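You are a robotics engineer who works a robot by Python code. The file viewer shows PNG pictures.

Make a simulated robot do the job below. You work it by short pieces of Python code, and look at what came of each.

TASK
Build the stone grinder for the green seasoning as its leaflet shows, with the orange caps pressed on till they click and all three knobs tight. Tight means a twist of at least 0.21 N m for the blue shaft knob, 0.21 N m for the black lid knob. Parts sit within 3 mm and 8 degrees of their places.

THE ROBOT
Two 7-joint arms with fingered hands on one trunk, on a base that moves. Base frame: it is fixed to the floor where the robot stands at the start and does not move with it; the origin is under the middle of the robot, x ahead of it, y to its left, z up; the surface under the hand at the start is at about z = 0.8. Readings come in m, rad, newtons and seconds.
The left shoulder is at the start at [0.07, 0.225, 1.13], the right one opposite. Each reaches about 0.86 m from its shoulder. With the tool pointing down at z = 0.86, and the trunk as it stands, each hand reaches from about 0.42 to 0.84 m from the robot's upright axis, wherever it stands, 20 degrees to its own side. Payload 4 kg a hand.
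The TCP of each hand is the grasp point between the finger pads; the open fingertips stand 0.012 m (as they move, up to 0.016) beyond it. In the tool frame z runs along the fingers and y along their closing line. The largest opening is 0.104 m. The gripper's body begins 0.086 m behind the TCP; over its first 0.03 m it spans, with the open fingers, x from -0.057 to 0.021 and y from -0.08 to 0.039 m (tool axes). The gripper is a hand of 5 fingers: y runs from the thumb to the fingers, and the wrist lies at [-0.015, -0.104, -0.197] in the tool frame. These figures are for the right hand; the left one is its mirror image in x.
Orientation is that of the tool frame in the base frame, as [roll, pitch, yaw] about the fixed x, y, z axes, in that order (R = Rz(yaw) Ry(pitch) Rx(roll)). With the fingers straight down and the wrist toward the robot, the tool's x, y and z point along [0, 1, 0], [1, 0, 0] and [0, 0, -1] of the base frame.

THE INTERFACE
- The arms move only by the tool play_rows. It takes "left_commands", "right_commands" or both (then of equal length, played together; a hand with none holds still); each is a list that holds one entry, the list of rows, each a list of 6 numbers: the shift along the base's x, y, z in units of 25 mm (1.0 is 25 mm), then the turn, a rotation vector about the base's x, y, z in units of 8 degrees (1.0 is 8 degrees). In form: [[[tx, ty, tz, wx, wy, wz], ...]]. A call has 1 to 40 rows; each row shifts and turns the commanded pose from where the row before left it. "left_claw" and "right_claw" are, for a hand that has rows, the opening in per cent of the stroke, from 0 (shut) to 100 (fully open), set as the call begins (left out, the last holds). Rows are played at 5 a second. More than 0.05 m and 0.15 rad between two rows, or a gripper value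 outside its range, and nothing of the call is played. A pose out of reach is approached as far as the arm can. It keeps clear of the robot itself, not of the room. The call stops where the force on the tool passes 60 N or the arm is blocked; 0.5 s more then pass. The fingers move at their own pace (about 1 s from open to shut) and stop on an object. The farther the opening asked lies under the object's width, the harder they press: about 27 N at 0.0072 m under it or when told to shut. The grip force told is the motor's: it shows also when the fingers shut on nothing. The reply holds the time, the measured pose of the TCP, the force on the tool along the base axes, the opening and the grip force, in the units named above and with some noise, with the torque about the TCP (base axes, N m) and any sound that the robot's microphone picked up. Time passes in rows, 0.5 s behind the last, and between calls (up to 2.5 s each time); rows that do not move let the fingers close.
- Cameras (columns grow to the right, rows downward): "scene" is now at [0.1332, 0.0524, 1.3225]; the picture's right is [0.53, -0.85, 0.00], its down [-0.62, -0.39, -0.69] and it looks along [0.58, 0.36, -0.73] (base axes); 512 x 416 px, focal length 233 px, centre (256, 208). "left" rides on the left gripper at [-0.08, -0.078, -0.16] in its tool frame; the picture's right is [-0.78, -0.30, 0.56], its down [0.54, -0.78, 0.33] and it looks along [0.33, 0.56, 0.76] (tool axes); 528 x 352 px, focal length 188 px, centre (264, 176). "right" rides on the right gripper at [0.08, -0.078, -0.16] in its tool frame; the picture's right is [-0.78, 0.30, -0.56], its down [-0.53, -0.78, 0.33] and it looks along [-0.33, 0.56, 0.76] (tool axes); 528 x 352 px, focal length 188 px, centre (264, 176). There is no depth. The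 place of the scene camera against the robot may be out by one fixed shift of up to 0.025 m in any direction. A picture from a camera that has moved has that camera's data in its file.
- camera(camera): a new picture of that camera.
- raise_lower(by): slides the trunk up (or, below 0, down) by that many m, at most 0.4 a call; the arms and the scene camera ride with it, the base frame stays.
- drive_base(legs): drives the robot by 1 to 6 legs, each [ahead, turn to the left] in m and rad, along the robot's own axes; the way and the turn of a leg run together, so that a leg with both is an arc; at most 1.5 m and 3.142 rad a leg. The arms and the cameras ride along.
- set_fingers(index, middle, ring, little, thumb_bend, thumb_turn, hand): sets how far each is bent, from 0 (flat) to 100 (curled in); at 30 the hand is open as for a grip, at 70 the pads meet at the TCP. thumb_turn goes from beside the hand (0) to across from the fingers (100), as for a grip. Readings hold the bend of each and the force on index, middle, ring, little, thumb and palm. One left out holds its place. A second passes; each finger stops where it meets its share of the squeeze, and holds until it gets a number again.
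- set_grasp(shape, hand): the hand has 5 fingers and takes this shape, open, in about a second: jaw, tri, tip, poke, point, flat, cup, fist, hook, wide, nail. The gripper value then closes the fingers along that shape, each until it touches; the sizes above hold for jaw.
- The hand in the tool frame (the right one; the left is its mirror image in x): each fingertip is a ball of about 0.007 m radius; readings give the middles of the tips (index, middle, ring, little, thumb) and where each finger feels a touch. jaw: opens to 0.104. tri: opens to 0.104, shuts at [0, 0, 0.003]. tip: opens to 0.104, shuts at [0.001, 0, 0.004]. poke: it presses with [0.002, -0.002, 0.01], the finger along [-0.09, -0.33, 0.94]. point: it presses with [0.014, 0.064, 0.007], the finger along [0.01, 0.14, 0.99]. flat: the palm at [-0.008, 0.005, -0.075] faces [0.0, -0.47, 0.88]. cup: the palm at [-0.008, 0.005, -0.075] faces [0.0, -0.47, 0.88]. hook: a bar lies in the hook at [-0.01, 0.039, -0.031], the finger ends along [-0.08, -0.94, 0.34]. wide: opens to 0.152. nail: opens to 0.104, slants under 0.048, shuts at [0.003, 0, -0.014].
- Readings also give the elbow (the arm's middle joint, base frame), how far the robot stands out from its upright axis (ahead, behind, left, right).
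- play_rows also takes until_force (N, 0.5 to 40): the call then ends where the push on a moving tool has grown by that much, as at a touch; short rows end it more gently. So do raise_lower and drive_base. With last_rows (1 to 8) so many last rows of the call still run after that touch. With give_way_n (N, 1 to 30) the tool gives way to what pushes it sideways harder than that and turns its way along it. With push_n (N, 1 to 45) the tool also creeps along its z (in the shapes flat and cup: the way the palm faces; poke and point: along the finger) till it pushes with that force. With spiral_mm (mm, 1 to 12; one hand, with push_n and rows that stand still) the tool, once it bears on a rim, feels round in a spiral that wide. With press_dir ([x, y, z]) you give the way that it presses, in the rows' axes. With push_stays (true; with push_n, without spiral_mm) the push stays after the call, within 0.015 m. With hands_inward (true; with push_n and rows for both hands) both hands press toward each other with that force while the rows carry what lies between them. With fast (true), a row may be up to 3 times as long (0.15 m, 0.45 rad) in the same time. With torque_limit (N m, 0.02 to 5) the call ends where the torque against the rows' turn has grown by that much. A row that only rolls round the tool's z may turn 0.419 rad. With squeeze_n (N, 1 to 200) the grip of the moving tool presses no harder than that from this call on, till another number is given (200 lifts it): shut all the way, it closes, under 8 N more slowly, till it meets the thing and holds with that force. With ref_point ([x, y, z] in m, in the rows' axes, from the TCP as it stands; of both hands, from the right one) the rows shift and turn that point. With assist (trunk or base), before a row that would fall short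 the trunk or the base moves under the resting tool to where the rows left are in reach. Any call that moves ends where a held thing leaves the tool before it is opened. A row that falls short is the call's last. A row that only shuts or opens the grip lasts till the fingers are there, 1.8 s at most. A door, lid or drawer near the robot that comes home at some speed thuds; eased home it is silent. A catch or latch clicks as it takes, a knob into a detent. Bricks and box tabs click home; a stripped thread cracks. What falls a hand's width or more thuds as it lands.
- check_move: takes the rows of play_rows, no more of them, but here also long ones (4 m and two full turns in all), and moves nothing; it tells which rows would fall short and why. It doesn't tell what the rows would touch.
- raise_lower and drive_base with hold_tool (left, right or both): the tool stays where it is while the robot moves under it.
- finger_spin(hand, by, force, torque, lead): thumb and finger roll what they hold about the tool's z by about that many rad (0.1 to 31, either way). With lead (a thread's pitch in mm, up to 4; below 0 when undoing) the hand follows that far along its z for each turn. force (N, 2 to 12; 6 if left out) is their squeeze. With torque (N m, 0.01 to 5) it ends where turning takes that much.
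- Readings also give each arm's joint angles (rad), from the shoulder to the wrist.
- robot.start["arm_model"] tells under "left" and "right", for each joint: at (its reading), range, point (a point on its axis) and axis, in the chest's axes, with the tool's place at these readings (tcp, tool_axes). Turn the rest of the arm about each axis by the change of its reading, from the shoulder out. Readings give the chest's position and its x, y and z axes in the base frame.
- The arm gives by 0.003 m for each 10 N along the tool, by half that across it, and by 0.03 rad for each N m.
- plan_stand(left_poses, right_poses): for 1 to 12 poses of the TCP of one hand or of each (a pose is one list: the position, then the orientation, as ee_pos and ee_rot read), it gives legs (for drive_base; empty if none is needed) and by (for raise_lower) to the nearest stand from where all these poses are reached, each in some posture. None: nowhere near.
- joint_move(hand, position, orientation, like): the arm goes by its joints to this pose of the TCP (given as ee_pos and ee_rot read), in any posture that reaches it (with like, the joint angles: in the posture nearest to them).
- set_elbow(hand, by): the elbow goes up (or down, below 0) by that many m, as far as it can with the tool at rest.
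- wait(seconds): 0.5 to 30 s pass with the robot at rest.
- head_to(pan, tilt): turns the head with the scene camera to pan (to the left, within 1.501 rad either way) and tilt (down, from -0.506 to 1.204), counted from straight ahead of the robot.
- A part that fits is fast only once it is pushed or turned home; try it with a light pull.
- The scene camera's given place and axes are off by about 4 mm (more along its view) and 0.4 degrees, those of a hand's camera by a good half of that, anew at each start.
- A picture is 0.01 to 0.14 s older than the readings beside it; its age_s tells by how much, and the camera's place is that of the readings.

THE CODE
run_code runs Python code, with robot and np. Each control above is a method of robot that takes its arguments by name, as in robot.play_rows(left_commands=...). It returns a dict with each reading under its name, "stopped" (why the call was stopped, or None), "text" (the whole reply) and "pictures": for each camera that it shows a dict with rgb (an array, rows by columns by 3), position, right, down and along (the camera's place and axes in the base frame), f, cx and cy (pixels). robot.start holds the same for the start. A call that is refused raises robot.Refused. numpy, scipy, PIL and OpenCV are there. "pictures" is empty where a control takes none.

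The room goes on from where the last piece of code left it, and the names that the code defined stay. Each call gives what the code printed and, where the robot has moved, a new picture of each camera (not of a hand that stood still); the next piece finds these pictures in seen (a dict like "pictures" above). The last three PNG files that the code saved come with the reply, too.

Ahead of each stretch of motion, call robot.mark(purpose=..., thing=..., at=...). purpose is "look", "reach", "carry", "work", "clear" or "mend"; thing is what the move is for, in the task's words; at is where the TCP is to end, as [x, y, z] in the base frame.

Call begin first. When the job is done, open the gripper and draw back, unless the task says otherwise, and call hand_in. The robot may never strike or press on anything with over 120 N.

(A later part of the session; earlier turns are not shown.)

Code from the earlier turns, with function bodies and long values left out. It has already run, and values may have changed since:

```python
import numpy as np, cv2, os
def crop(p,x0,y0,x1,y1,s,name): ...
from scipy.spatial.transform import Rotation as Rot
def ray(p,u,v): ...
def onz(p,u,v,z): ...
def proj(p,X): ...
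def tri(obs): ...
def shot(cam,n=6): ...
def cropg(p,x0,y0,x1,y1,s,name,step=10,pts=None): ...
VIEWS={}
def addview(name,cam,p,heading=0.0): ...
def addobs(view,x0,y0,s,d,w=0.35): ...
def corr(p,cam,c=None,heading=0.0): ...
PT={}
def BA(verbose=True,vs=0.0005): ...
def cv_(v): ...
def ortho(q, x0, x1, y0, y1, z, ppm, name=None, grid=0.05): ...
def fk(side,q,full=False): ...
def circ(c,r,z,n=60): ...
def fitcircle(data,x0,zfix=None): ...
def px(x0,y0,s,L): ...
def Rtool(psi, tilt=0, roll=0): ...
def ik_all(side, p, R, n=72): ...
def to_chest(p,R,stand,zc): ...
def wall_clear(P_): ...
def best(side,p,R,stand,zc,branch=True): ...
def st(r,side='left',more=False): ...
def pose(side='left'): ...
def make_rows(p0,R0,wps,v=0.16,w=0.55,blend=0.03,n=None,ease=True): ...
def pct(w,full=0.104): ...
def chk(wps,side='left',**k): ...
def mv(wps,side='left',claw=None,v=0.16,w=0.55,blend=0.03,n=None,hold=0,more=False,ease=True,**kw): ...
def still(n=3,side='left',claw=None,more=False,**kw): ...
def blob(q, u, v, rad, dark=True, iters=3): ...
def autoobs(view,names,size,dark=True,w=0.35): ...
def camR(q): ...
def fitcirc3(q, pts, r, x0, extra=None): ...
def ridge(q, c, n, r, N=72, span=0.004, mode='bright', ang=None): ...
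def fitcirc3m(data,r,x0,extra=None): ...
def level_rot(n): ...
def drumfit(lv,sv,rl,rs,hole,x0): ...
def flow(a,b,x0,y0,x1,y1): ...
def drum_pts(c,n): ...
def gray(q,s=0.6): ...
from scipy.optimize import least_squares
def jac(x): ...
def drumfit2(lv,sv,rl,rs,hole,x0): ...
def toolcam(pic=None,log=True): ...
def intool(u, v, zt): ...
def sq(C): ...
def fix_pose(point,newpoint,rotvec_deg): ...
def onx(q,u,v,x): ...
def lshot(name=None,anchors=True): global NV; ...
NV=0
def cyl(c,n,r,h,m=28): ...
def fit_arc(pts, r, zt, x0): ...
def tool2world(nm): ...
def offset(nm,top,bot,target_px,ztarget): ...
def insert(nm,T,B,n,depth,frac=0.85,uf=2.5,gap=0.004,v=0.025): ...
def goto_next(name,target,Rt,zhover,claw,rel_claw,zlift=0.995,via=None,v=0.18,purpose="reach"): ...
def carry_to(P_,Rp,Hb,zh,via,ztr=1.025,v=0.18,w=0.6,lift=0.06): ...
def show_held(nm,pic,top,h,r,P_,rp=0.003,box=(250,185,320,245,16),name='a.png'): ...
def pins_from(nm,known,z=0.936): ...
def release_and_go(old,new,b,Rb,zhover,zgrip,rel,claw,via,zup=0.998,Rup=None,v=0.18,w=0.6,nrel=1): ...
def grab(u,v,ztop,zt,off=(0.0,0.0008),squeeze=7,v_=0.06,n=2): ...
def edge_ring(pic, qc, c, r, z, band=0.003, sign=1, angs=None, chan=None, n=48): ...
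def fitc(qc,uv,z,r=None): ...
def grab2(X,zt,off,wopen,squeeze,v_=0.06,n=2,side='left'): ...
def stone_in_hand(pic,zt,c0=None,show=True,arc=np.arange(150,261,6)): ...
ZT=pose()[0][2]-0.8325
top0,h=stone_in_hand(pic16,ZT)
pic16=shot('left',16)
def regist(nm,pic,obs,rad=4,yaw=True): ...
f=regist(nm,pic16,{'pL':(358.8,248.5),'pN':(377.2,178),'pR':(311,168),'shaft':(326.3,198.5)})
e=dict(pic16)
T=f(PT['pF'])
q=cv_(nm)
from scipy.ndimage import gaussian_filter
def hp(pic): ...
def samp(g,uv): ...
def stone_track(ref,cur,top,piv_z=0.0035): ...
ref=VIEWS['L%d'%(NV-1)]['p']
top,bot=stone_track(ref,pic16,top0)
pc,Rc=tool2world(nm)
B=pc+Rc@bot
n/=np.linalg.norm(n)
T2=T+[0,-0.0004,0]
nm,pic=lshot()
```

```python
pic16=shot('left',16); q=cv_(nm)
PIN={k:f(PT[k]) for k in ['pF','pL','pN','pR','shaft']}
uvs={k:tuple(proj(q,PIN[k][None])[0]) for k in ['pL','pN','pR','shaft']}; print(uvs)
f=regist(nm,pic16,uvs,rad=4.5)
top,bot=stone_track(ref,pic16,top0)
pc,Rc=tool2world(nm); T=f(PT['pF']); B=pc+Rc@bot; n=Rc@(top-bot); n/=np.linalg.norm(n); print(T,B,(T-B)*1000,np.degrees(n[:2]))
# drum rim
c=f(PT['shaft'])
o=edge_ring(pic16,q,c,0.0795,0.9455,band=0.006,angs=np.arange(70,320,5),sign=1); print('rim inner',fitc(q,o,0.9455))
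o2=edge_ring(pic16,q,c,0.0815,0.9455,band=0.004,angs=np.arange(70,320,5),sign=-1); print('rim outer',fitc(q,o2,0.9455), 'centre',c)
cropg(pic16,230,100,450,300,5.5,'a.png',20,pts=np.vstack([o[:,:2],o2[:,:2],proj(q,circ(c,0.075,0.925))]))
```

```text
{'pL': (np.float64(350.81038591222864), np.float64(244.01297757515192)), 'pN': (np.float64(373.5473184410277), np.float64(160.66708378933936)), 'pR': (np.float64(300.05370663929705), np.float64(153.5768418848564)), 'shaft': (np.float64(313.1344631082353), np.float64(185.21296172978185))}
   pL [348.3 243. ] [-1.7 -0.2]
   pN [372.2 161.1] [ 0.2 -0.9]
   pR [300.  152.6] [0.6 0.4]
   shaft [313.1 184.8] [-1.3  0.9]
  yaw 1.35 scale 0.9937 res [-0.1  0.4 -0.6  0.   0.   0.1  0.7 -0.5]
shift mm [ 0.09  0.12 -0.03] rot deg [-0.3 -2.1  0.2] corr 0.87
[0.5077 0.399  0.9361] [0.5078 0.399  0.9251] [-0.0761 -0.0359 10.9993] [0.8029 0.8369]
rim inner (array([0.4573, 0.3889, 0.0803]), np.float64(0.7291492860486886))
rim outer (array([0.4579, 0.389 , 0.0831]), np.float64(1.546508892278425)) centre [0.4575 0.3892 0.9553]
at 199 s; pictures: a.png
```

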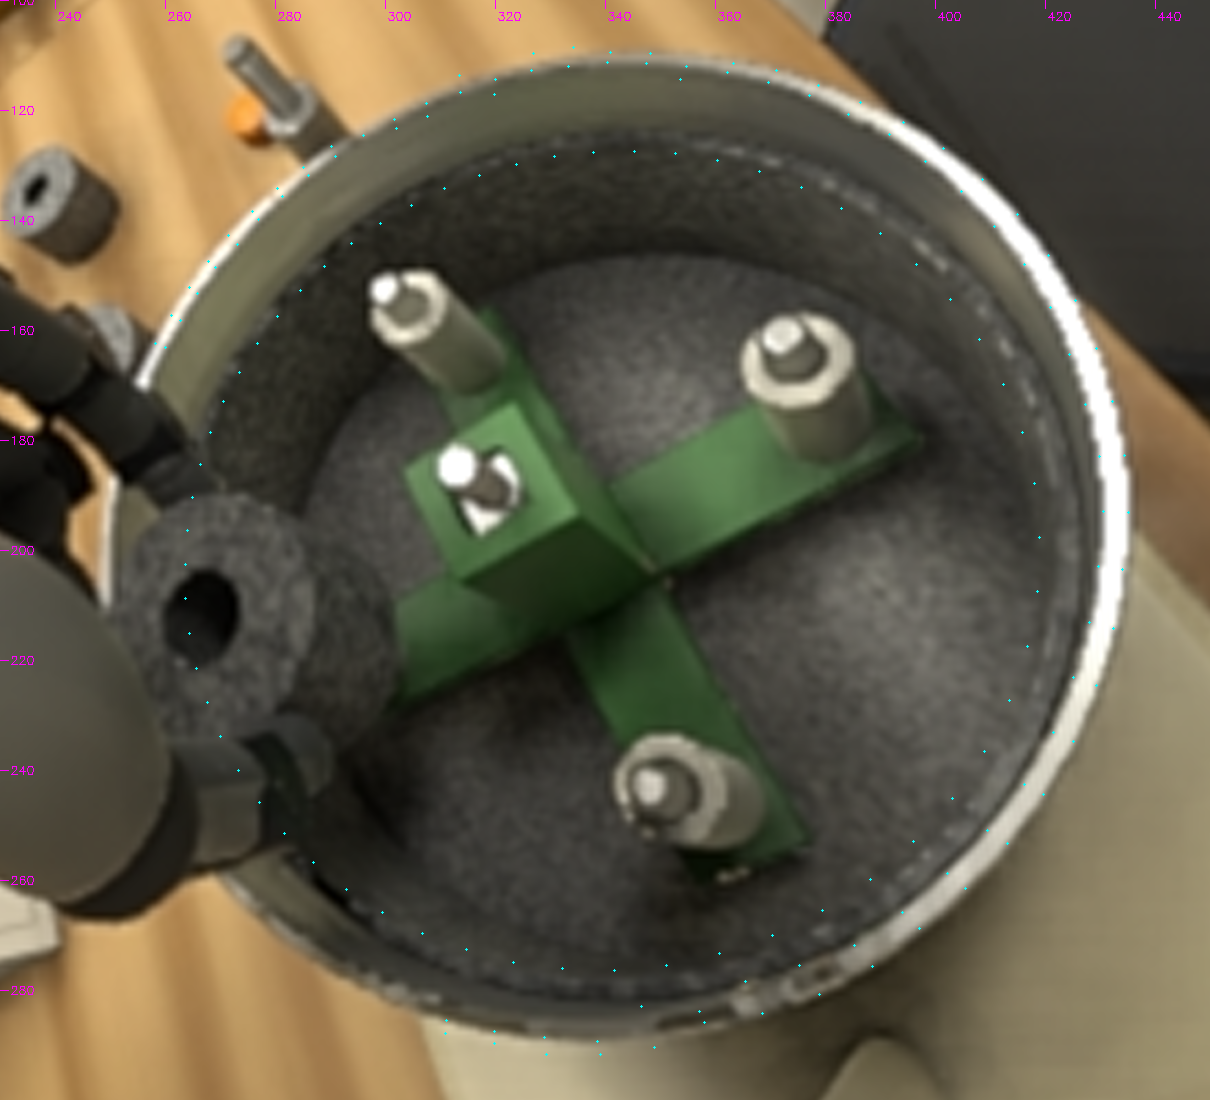

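```python
def wiggle(rmax=0.0012,turns=1.5,per=6,push=2.5,side='left',a0=0,back=True,**kw):
    N=int(turns*per); pts=[np.zeros(2)]
    for i in range(1,N+1):
        r=rmax*min(1,0.45+0.55*i/per); a=a0+2*np.pi*(i-1)/per; pts.append(r*np.array([np.cos(a),np.sin(a)]))
    if back: pts.append(np.zeros(2))
    rows=[[float(d[0]/0.025),float(d[1]/0.025),0.,0.,0.,0.] for d in np.diff(pts,axis=0)]
    return st(robot.play_rows(**{side+'_commands':[rows]},push_n=push,**kw),side,True)
robot.mark(purpose='work',thing='grey stone',at=[0.507,0.400,0.932])
r=wiggle(a0=np.pi)
nm,pic=lshot(); cropg(pic,220,150,350,270,9,'a.png',10)
```

```text
t 201.1 stop None pos [0.5072, 0.3997, 0.9569] rot [3.135, -0.022, 0.182] F [0.7, -0.2, 1.3] T [0.0, -0.01, 0.0] w 0.0382 gf 11.4 ff [11.4, 0.1, 0.1, 0.0, 11.4, 0.0]
    left_touch : [[-0.0005, 0.0214, 0.0041], None, None, None, [-0.0001, -0.0231, 0.0027]]
    left joints allow a turn about the tool's z of : [2.094, -0.873]
   q [0.958, 1.288, -1.258, 1.464, 2.115, -1.11, -1.489] elbow [0.2045, 0.5372, 1.2439] chest [0.0393, 0.0002, 1.305] 
   bend [55.0, 100.0, 100.0, 100.0, 55.0, 100.0] tips [[0.0003, 0.0264, 0.0043], [0.0093, -0.0026, -0.0578], [0.0253, -0.004, -0.0649], [0.0369, -0.0044, -0.0706], [0.0006, -0.028, 0.0031]]
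at 201 s; pictures: scene, a.png
```

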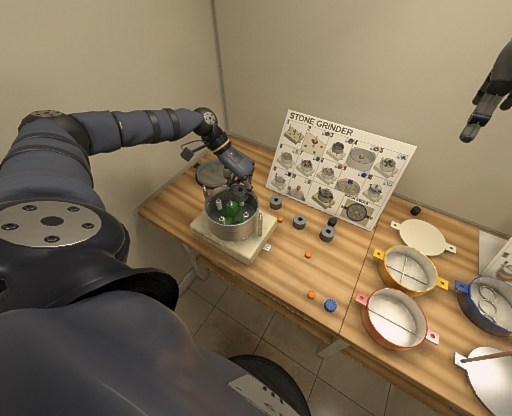

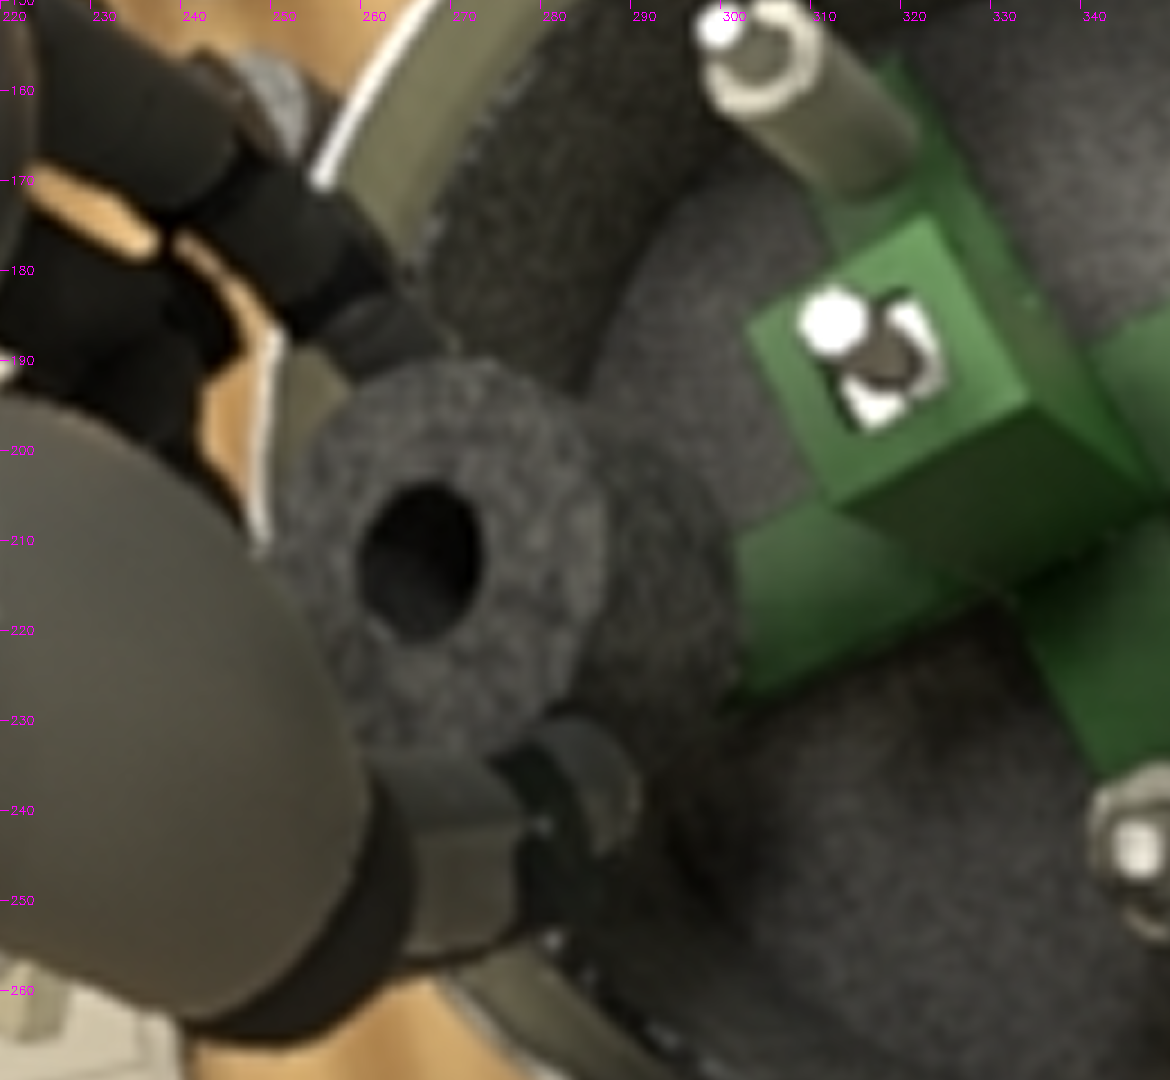

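```python
r=still(2,push_n=5,spiral_mm=3,more=True)
print(r['text'][:600])
nm,pic=lshot(); cropg(pic,220,150,350,270,9,'a.png',10)
```

```text
t 210.0 stop stopped in row 2 (left hand): it sank and bears again, or is held from two sides; the commanded pose is now the measured one pos [0.5068, 0.3977, 0.9204] rot [3.135, -0.022, 0.182] F [0.2, -0.1, 1.3] T [-0.01, -0.01, 0.0] w 0.0389 gf 12.3 ff [11.8, 0.0, 0.0, 0.1, 11.8, 0.1]
    left_mean force : [0.13, 0.04, 0.68]
    left_touch : [[-0.0013, 0.0222, 0.0048], None, None, None, [-0.0001, -0.0226, 0.0025]]
    right_mean force : [0.02, -0.04, 0.02]
    left joints allow a turn about the tool's z of : [1.92, -0.698]
    the left tool went since the first touch : [-0.0004, -0.0017, -0.0361]
    stopped in row 2 (left hand) : it sank and bears again, or is held from two sides; the commanded pose is now the measured one
   q [0.888, 1.243, -1.253, 1.408, 2.117, -1.061, -1.545] elbow [0.2058, 0.5316, 1.2303] chest [0.0393, 0.0004, 1.3049] 
   bend [55.0, 100.0, 100.0, 100.0, 55.0, 100.0] tips [[0.0003, 0.0264, 0.0043], [0.0093, -0.0026, -0.0578], [0.0253, -0.004, -0.0649], [0.0369, -0.0044, -0.0706], [0.0006, -0.028, 0.0031]]
t: 210.0
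left_ee_pos: [0.5068, 0.3977, 0.9204]
left_ee_rot: [3.135, -0.022, 0.182]
left_force: [0.2, -0.1, 1.3]
left_mean force: [0.13, 0.04, 0.68]
left_ft_torque: [-0.01, -0.01, 0.0]
left_grip_width: 0.0389
left_gripper_force: 12.3
left_shape: tip
left_bend: [55.0, 100.0, 100.0, 100.0, 55.0, 100.0]
left_finger forces: [11.8, 0.0, 0.0, 0.1, 11.8, 0.1]
left_fingertips: [[0.0003, 0.0264, 0.0043], [0.0093, -0.0026, -0.0578], [0.0253, -0.004, -0.0649], [0.0369, -0.0044, -0.0706], [0.0006, -0.028, 0.0031]]
left_touch: [[-0.0013, 0.0222, 0.0048], -, -, -, [-0.0001, -0.0226, 0.0025]]
left_joint angle
at 210 s; pictures: scene, left, a.png
```

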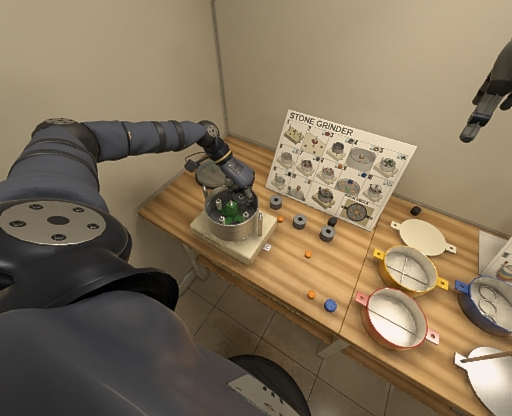

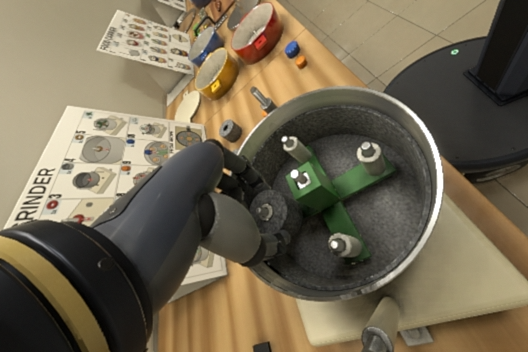

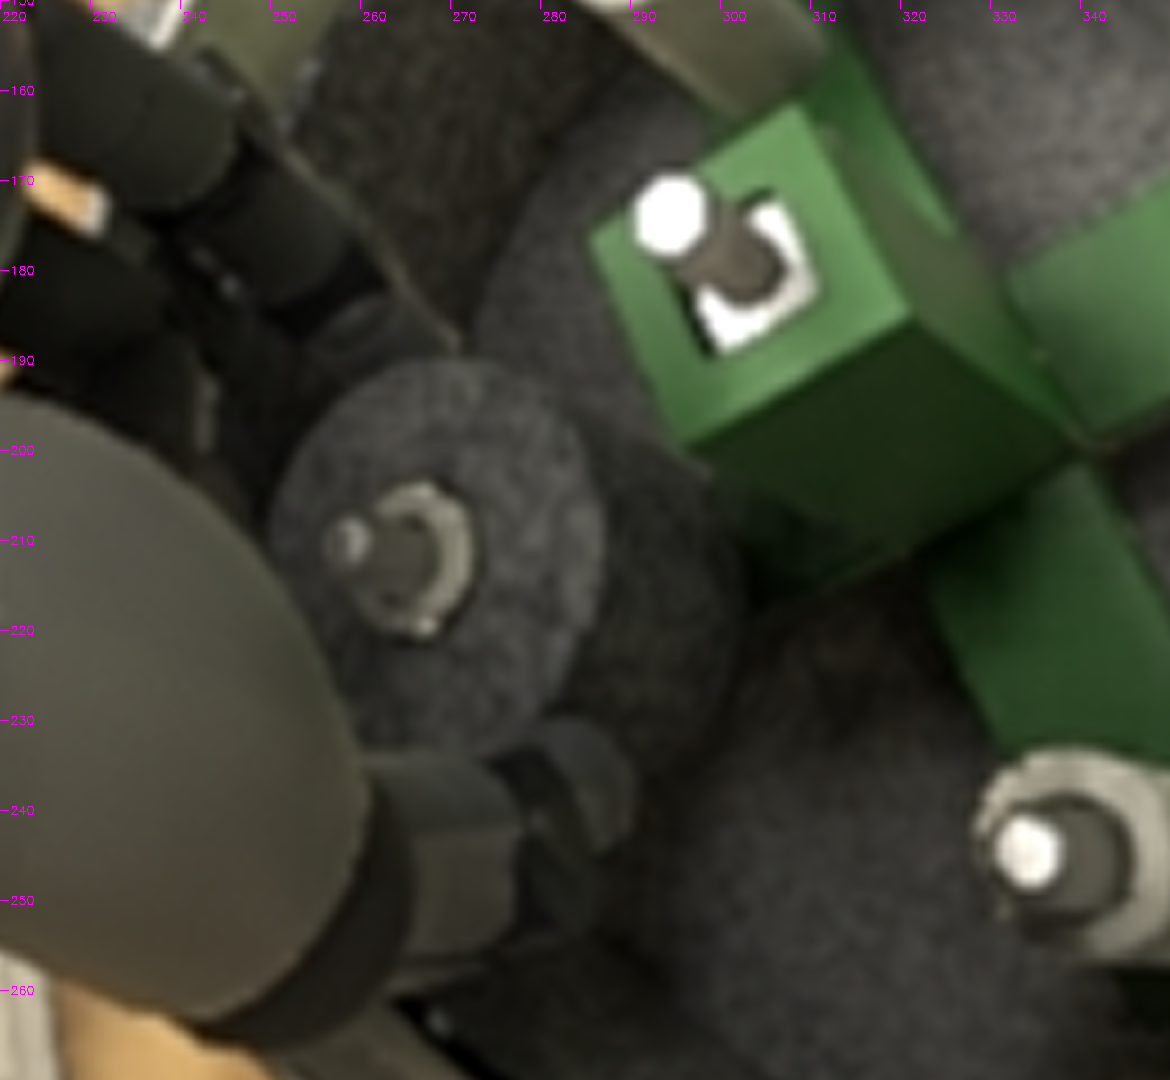

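```python
robot.mark(purpose='clear',thing='grey stone',at=[0.5068,0.3977,0.995])
still(2,claw=pct(0.051),more=True)
p,R=pose()
robot.mark(purpose='reach',thing='grey stone',at=[0.6385,0.1305,0.8305])
Rg=Rtool(-76)
tgt=PT['st3']
wps=[(p+[0,0,0.075],None),([0.58,0.25,0.985],None),([tgt[0]-0.005,tgt[1]+0.01,0.91],Rg),([tgt[0],tgt[1],0.862],Rg)]
chk(wps,v=0.16,w=0.6,blend=0.02)
mv(wps,v=0.16,w=0.6,blend=0.02,more=True)
nm,pic=lshot(); print(proj(cv_(nm),PT['st3'][None])); cropg(pic,230,160,350,270,10,'a.png',10)
```

```text
t 211.5 stop None pos [0.5078, 0.3985, 0.9196] rot [3.135, -0.022, 0.182] F [-0.9, -0.3, 0.4] T [-0.04, 0.0, -0.01] w 0.0509 gf 0.1 ff [0.0, 0.1, 0.3, 0.0, 0.0, 0.1]
    left_mean force : [-0.07, 0.12, 0.78]
    right_mean force : [0.03, 0.08, 0.06]
    left joints allow a turn about the tool's z of : [1.92, -0.698]
   q [0.887, 1.241, -1.255, 1.407, 2.117, -1.061, -1.546] elbow [0.2058, 0.5316, 1.2303] chest [0.0395, 0.0005, 1.305] 
   bend [50.0, 93.0, 96.0, 97.0, 50.0, 100.0] tips [[0.0001, 0.0329, 0.0042], [0.0085, -0.0037, -0.0478], [0.0248, -0.006, -0.057], [0.0351, -0.0077, -0.063], [0.0009, -0.034, 0.0033]]
16 rows; every row is in reach
t 215.1 stop None pos [0.6382, 0.1298, 0.8621] rot [3.14, -0.001, 0.242] F [0.3, 0.5, -0.4] T [0.02, -0.04, 0.0] w 0.0509 gf 0.0 ff [0.1, 0.0, 0.0, 0.0, 0.0, 0.0]
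    left joints allow a turn about the tool's z of : [0.698, -3.316]
   q [1.009, 0.518, -1.323, 1.061, 1.745, -0.897, -1.068] elbow [0.362, 0.3705, 1.1512] chest [0.0393, 0.0002, 1.3035] 
   bend [50.0, 93.0, 95.0, 96.0, 50.0, 100.0] tips [[0.0001, 0.0329, 0.0042], [0.0091, -0.0047, -0.0472], [0.0251, -0.007, -0.0559], [0.0355, -0.0084, -0.0615], [0.0009, -0.034, 0.0033]]
   err mm [-0.3 -0.7  0.1] deg [-0.07 -0.08 -0.13]
[[283.0622 218.1127]]
at 215 s; pictures: scene, left, a.png
```

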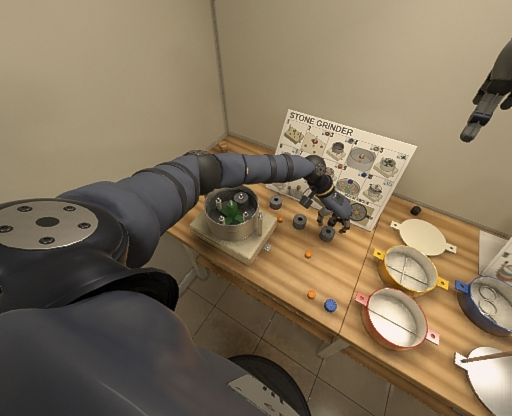

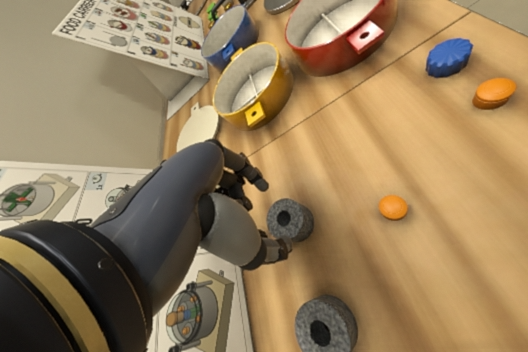

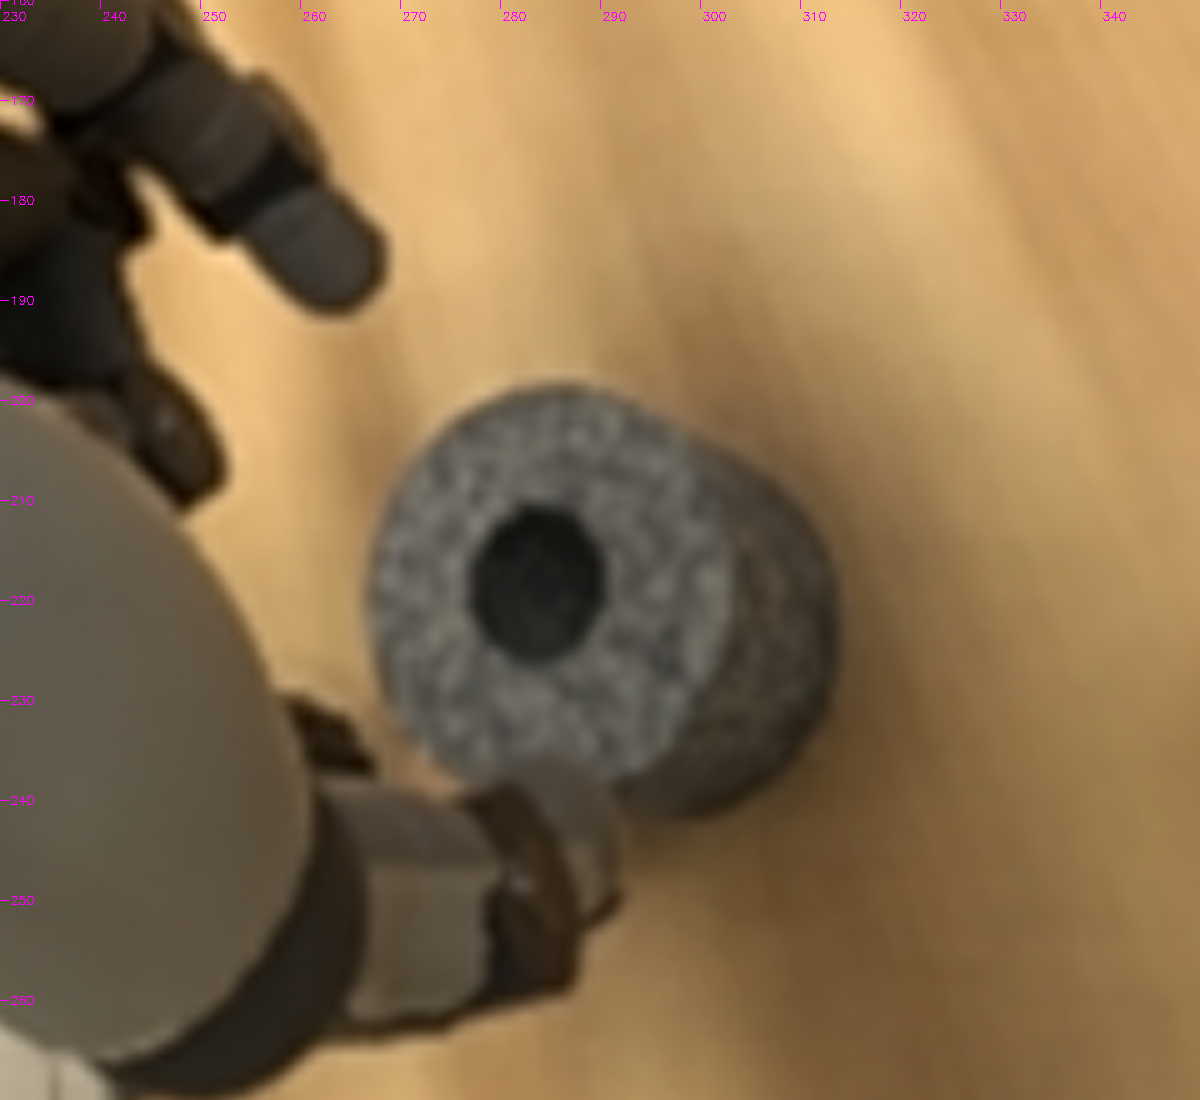

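```python
def pick_stone(pic,uv):
    p,R=pose(); zt=p[2]-0.8325; qt=toolcam(); c0=intool(*blob(pic,*uv,10),zt)
    xh,s=fitc(qt,edge_ring(pic,qt,c0,0.0085,zt),zt); print('stone in tool',xh,s)
    r=grab2(xh,0.8305,(-0.0003,-0.0005),0.056,12)
    assert r['left_gripper_force']>8 and 0.035<r['left_grip_width']<0.047
    ref=shot('left',8); ZT=pose()[0][2]-0.8325
    top0,h=stone_in_hand(ref,ZT); print('ZT',ZT)
    return ref,top0
ref,top0=pick_stone(pic,(283.7,218.2))
robot.mark(purpose='carry',thing='grey stone',at=[0.406,0.382,0.921])
Rp=Rtool(-82)
carry_to(PT['pN']+[0,-0.001,0],Rp,[top0[0],top0[1],0.0],0.995,[([0.53,0.25,1.025],None)],v=0.16)
nm,pic=lshot(); 
q=cv_(nm); print(proj(q,np.array([PT[k] for k in ['pF','pL','pN','pR','shaft']])))
cropg(pic,240,180,320,250,14,'a.png',10); cropg(pic,160,120,400,350,5,'c.png',20)
```

```text
stone in tool [-0.001  -0.0022  0.0086] 0.2907698651132484
t 216.4 stop None pos [0.6375, 0.1328, 0.831] rot [3.14, -0.001, 0.242] F [0.1, -0.5, 0.1] T [-0.02, -0.01, 0.03] w 0.0552 gf 0.0 ff [0.0, 0.1, 0.1, 0.0, 0.0, 0.1]
    left joints allow a turn about the tool's z of : [0.524, -0.349]
   q [0.974, 0.476, -1.337, 0.965, 1.784, -0.862, -1.157] elbow [0.362, 0.3592, 1.1377] chest [0.0408, -0.0002, 1.3047] 
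   bend [48.0, 93.0, 95.0, 96.0, 49.0, 100.0] tips [[-0.0002, 0.0347, 0.0044], [0.0091, -0.0047, -0.0472], [0.0251, -0.007, -0.0559], [0.0355, -0.0084, -0.0615], [0.0001, -0.0368, 0.0036]]
   err mm [0.4 1.5 0.5] deg [0. 0. 0.]
t 218.1 stop None pos [0.6378, 0.133, 0.8311] rot [3.14, -0.001, 0.242] F [-0.2, 0.7, -0.8] T [0.0, 0.01, 0.04] w 0.0392 gf 12.0 ff [11.1, 0.1, 0.0, 0.1, 11.3, 0.0]
    left_mean force : [0.2, 0.16, -0.08]
    left_touch : [[-0.0005, 0.0223, 0.0044], None, None, None, [0.0001, -0.023, 0.004]]
    right_mean force : [0.11, -0.21, -0.22]
    left joints allow a turn about the tool's z of : [0.524, -0.349]
   q [0.974, 0.476, -1.337, 0.965, 1.784, -0.862, -1.157] elbow [0.362, 0.3592, 1.1377] chest [0.0409, -0.0001, 1.3047] 
   bend [55.0, 98.0, 100.0, 100.0, 55.0, 100.0] tips [[-0.0001, 0.0254, 0.0038], [0.0088, -0.0037, -0.0546], [0.0251, -0.007, -0.0624], [0.0355, -0.0064, -0.0678], [-0.0001, -0.028, 0.0028]]
hole [-0.0001 -0.0003  0.0085] 0.31
ZT -0.0014000000000000679
17 rows; every row is in reach
t 222.0 stop None pos [0.4058, 0.3801, 0.9947] rot [-3.14, -0.001, 0.14] F [-0.2, 0.1, -1.4] T [-0.04, 0.02, 0.04] w 0.0388 gf 12.8 ff [11.1, 0.0, 0.1, 0.0, 11.2, 0.1]
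    left_touch : [[0.0004, 0.022, 0.0041], None, None, None, [-0.0001, -0.0224, 0.0034]]
    left joints allow a turn about the tool's z of : [2.443, -0.698]
   q [0.881, 1.588, -1.251, 1.881, 2.15, -1.018, -1.428] elbow [0.1244, 0.5548, 1.3073] chest [0.0392, 0.0003, 1.3053] 
   bend [55.0, 100.0, 100.0, 100.0, 55.0, 100.0] tips [[-0.0001, 0.0254, 0.0038], [0.0094, -0.0021, -0.0591], [0.0255, -0.0037, -0.0662], [0.0368, -0.0051, -0.0706], [-0.0001, -0.028, 0.0028]]
   err mm [-0.3 -0.9 -0.3] deg [ 0.1  -0.04  0.02]
[[233.4686 256.9845]
 [274.5561 284.8308]
 [294.542  223.291 ]
 [251.3433 206.9612]
 [252.3694 239.7281]]
at 222 s; pictures: scene, left, a.png, c.png
```

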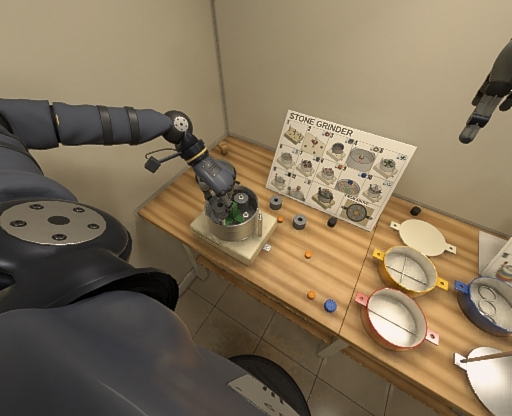

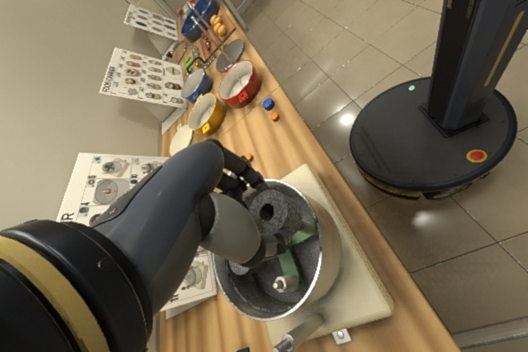

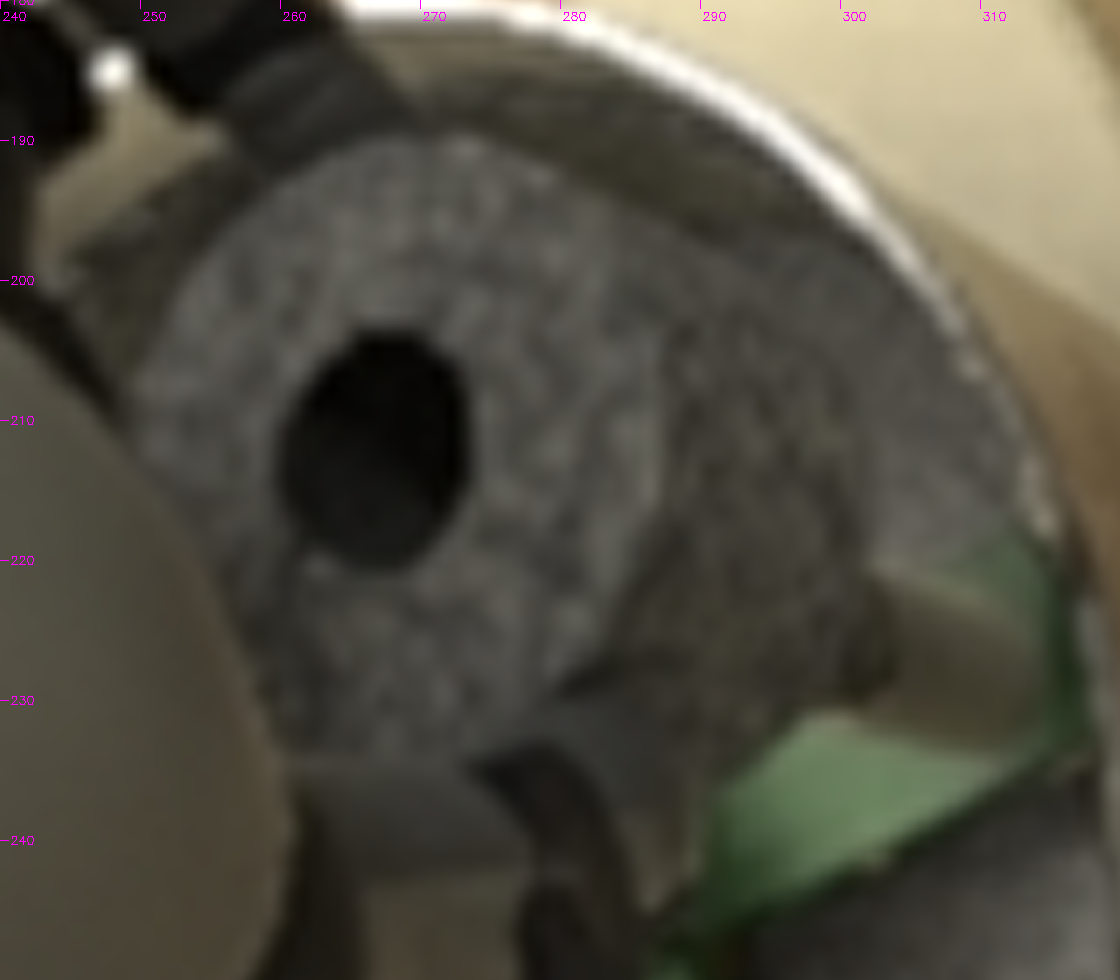

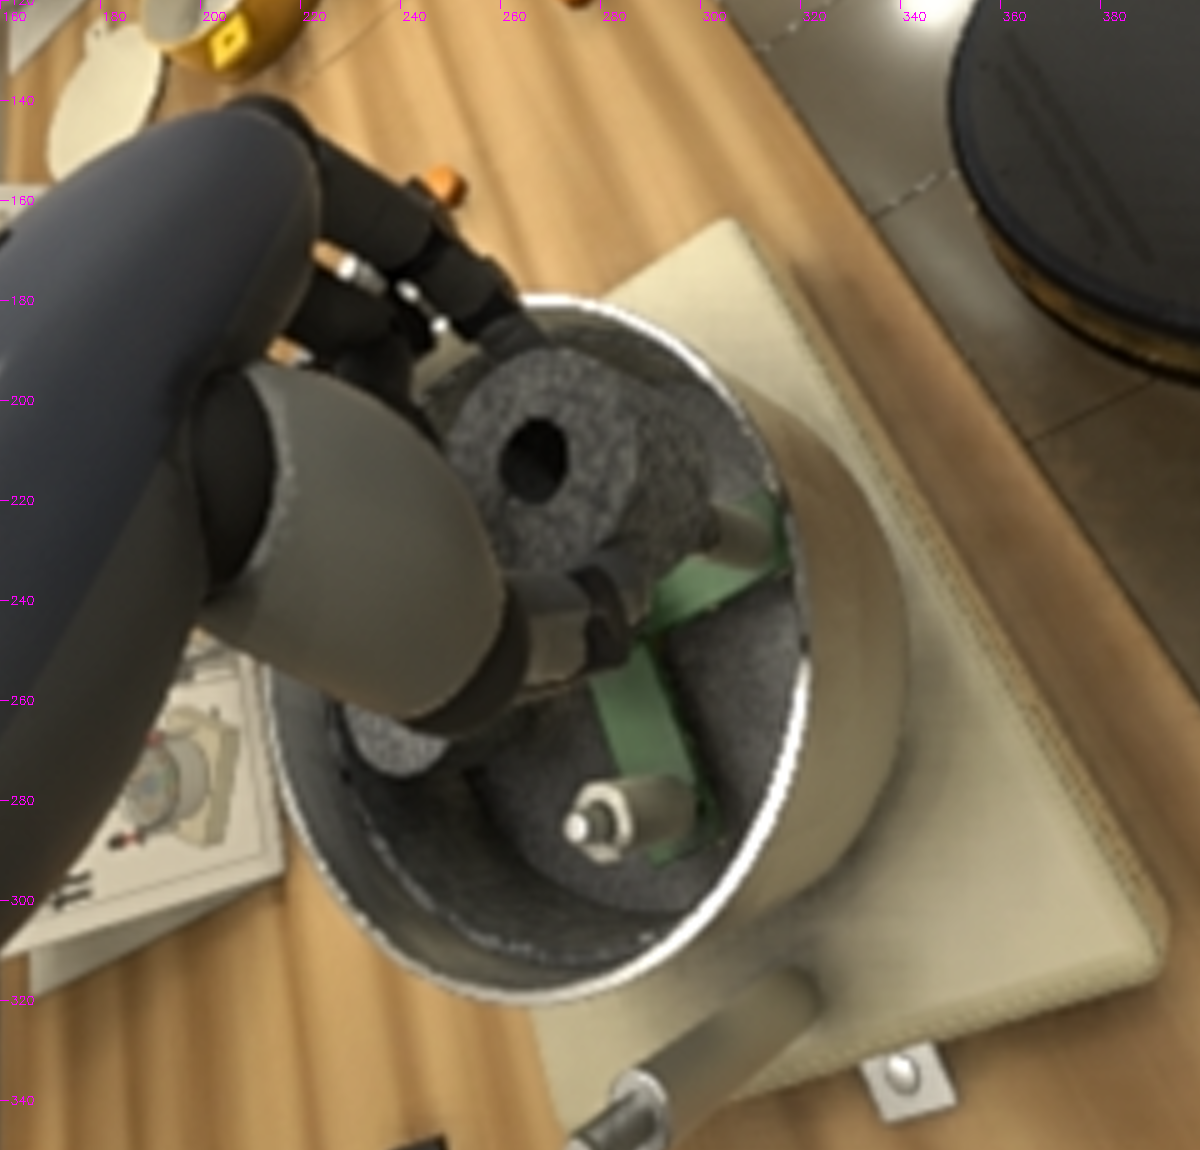

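```python
pic16=shot('left',16); q=cv_(nm)
top,bot=stone_track(ref,pic16,top0)
pc,Rc=tool2world(nm); B=pc+Rc@bot; n=Rc@(top-bot); n/=np.linalg.norm(n); print(B,np.degrees(n[:2]))
uv=blob(pic16,275.2,285.3,4,dark=False); WL=onz(q,*uv,0.936); print('pL',uv,WL,(WL-PT['pL'])*1000)
o=edge_ring(pic16,q,PT['shaft'],0.0815,0.9455,band=0.004,angs=np.r_[np.arange(20,130,5),np.arange(200,260,5)],sign=1); print('rim inner',fitc(q,o,0.9455))
# bush N bottom arc and sides
arc=px(240,180,14,[(1000,612),(1035,640),(1048,690),(1035,735),(990,755)])
Pp=np.array([onz(q,u,v,0.8895)[:2] for u,v in arc]); s=least_squares(lambda x:(np.linalg.norm(Pp-x,axis=1)-0.008)*1000,PT['pN'][:2]); print('bushN bottom',s.x,s.fun.round(1))
T=np.array([*s.x,0.936])
e=dict(pic16); e['rgb']=np.clip(pic16['rgb'].astype(float)*2,0,255).astype(np.uint8)
cropg(e,270,200,330,250,20,'a.png',10,pts=np.vstack([proj(toolcam(),cyl(top,bot-top,0.0228,0.0325,60)),proj(q,cyl(np.array([T[0],T[1],0.8895]),[0,0,1],0.008,0.035))]))
cropg(e,250,265,310,305,20,'b.png',10,pts=proj(q,cyl(np.array([WL[0],WL[1],0.8895]),[0,0,1],0.008,0.035)))
```

```text
shift mm [0.4  0.18 0.84] rot deg [ 0.7 -1.5 -0.1] corr 0.85
[0.4061 0.3793 0.9623] [ 1.6071 -0.6092]
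pL (np.float64(275.40643685599633), np.float64(285.5552582047833)) [0.4495 0.442  0.936 ] [-0.9018  0.8889 -0.0813]
rim inner (array([0.4569, 0.39  , 0.0798]), np.float64(1.0700915992235929))
bushN bottom [0.406  0.3835] [-0.5 -0.   0.1  0.4 -0.7]
at 222 s; pictures: a.png, b.png
```

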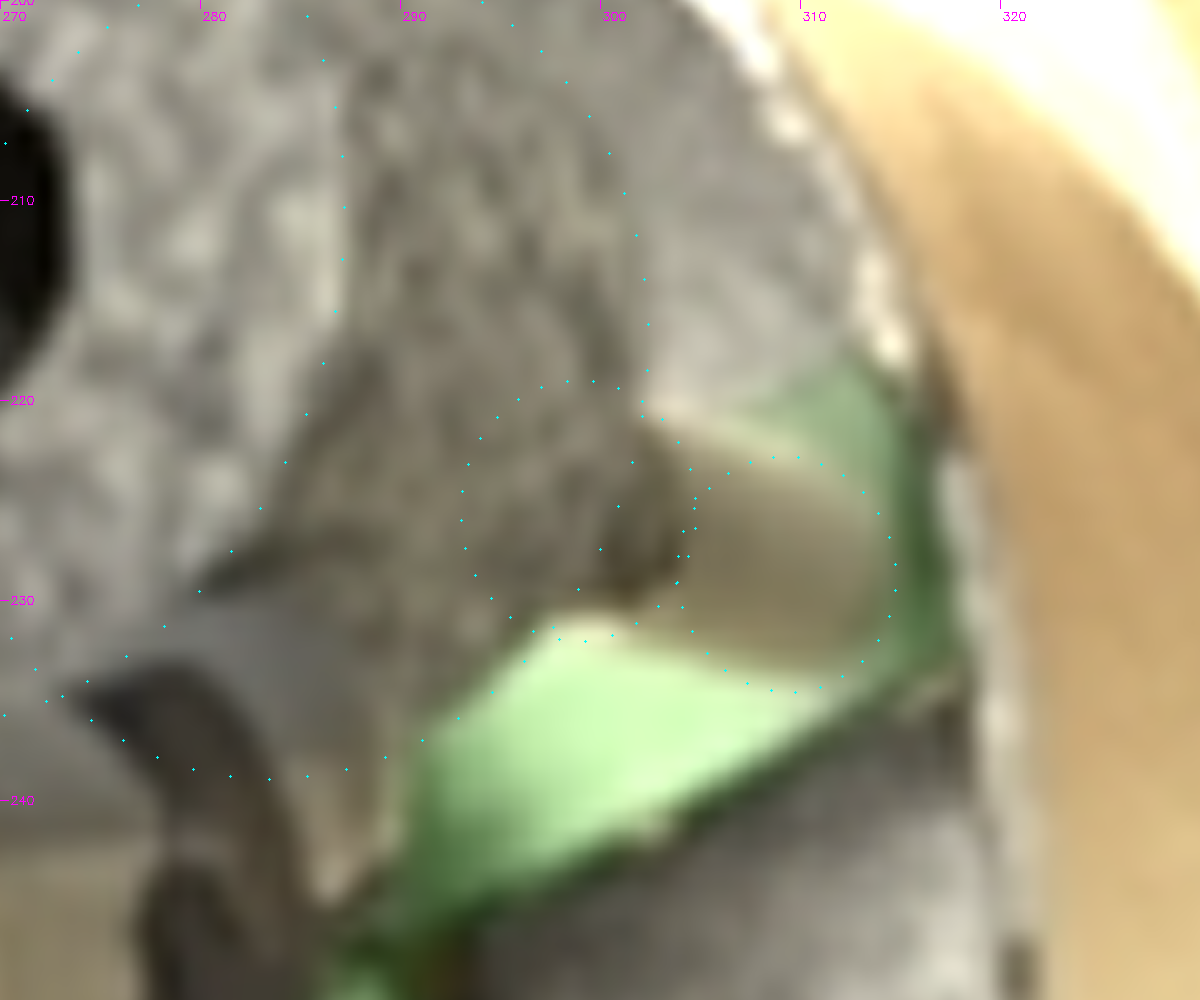

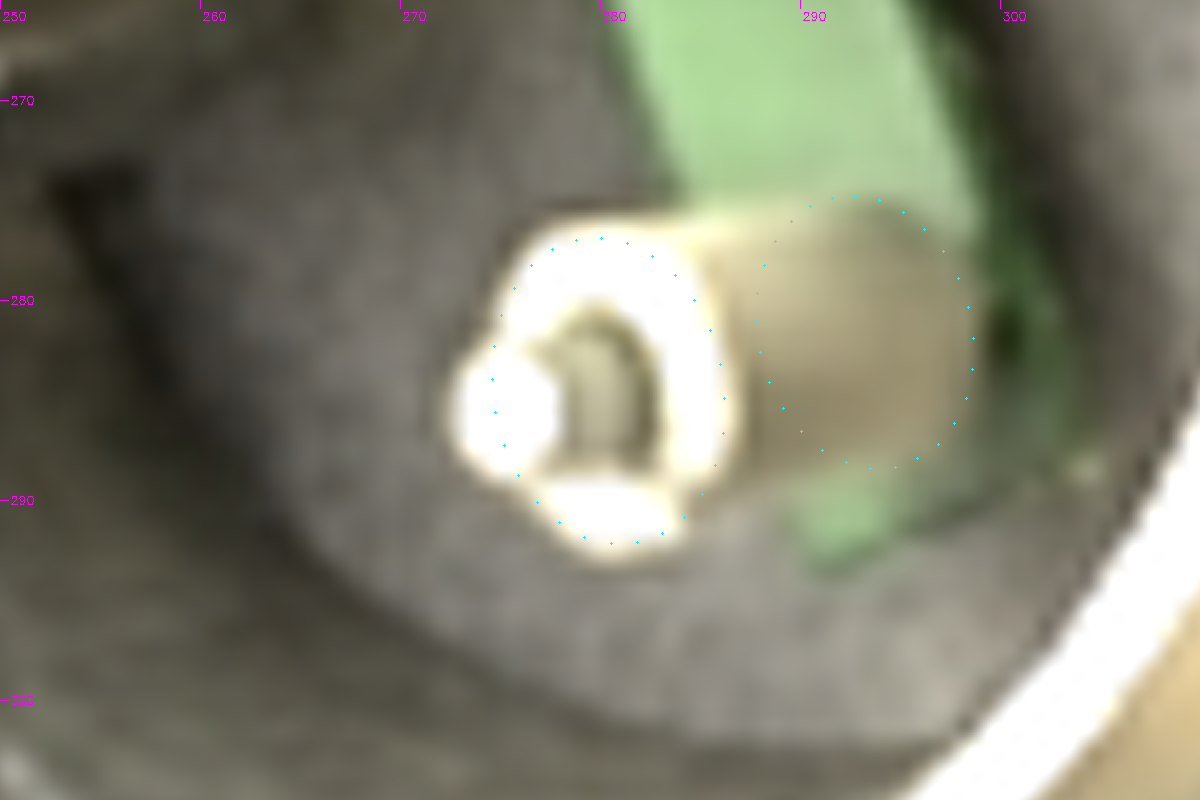

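```python
def seat_stone(nm,T,B,n,zend=0.922):
    r=insert(nm,T,B,n,0.936-0.8905,gap=0.016,uf=3)
    z=pose()[0][2]; print('z',z)
    if z>0.945 and z<0.962:
        robot.mark(purpose='work',thing='grey stone',at=[float(T[0]),float(T[1]),0.921])
        r=still(2,push_n=5,spiral_mm=3,more=True)
    return r
r=seat_stone(nm,np.array([0.4057,0.3823,0.936]),B,n)
nm,pic=lshot(); cropg(pic,220,150,350,270,9,'a.png',10)
```

```text
t 224.4 stop stopped in row 10 (left hand): the force on the tool changed by as much as was asked; the commanded pose now lies on the row's line, as far along as the tool got pos [0.4043, 0.3836, 0.9587] rot [3.133, -0.023, 0.142] F [-0.2, 0.6, 0.0] T [0.02, 0.02, -0.04] w 0.0388 gf 11.7 ff [11.6, 0.0, 0.1, 0.0, 11.4, 0.0]
    left_touch : [[0.0006, 0.0219, 0.0036], None, None, None, [0.0001, -0.023, 0.0034]]
    left joints allow a turn about the tool's z of : [2.443, -0.698]
    stopped in row 10 (left hand) : the force on the tool changed by as much as was asked; the commanded pose now lies on the row's line, as far along as the tool got
   q [0.82, 1.562, -1.299, 1.836, 2.173, -0.925, -1.538] elbow [0.1288, 0.5542, 1.2939] chest [0.0393, 0.0004, 1.3053] 
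   bend [55.0, 100.0, 100.0, 100.0, 55.0, 100.0] tips [[-0.0001, 0.0254, 0.0038], [0.0094, -0.0021, -0.0591], [0.0255, -0.0037, -0.0662], [0.0368, -0.0051, -0.0706], [-0.0001, -0.028, 0.0028]]
   err mm [-0.3  0.2 35.8] deg [0.12 0.04 0.11]
z 0.9587
t 231.8 stop stopped in row 2 (left hand): it sank and bears again, or is held from two sides; the commanded pose is now the measured one pos [0.4052, 0.384, 0.9217] rot [3.133, -0.024, 0.142] F [-0.3, 0.2, 1.6] T [0.05, 0.0, 0.0] w 0.037 gf 11.7 ff [11.6, 0.0, 0.0, 0.0, 11.5, 0.0]
    left_mean force : [-0.3, 0.14, 0.09]
    left_touch : [[-0.0004, 0.0221, 0.0045], None, None, None, [0.0003, -0.0228, 0.0026]]
    right_mean force : [-0.01, -0.01, 0.04]
    left joints allow a turn about the tool's z of : [2.443, -0.698]
    the left tool went since the first touch : [0.0019, 0.001, -0.036]
    stopped in row 2 (left hand) : it sank and bears again, or is held from two sides; the commanded pose is now the measured one
   q [0.764, 1.503, -1.323, 1.77, 2.176, -0.867, -1.6] elbow [0.1413, 0.5547, 1.2789] chest [0.0391, 0.0002, 1.3053] 
   bend [55.0, 100.0, 100.0, 100.0, 56.0, 100.0] tips [[-0.0001, 0.0254, 0.0038], [0.0094, -0.0021, -0.0591], [0.0255, -0.0037, -0.0662], [0.0368, -0.0051, -0.0706], [-0.0001, -0.028, 0.0028]]
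at 232 s; pictures: scene, left, a.png
```

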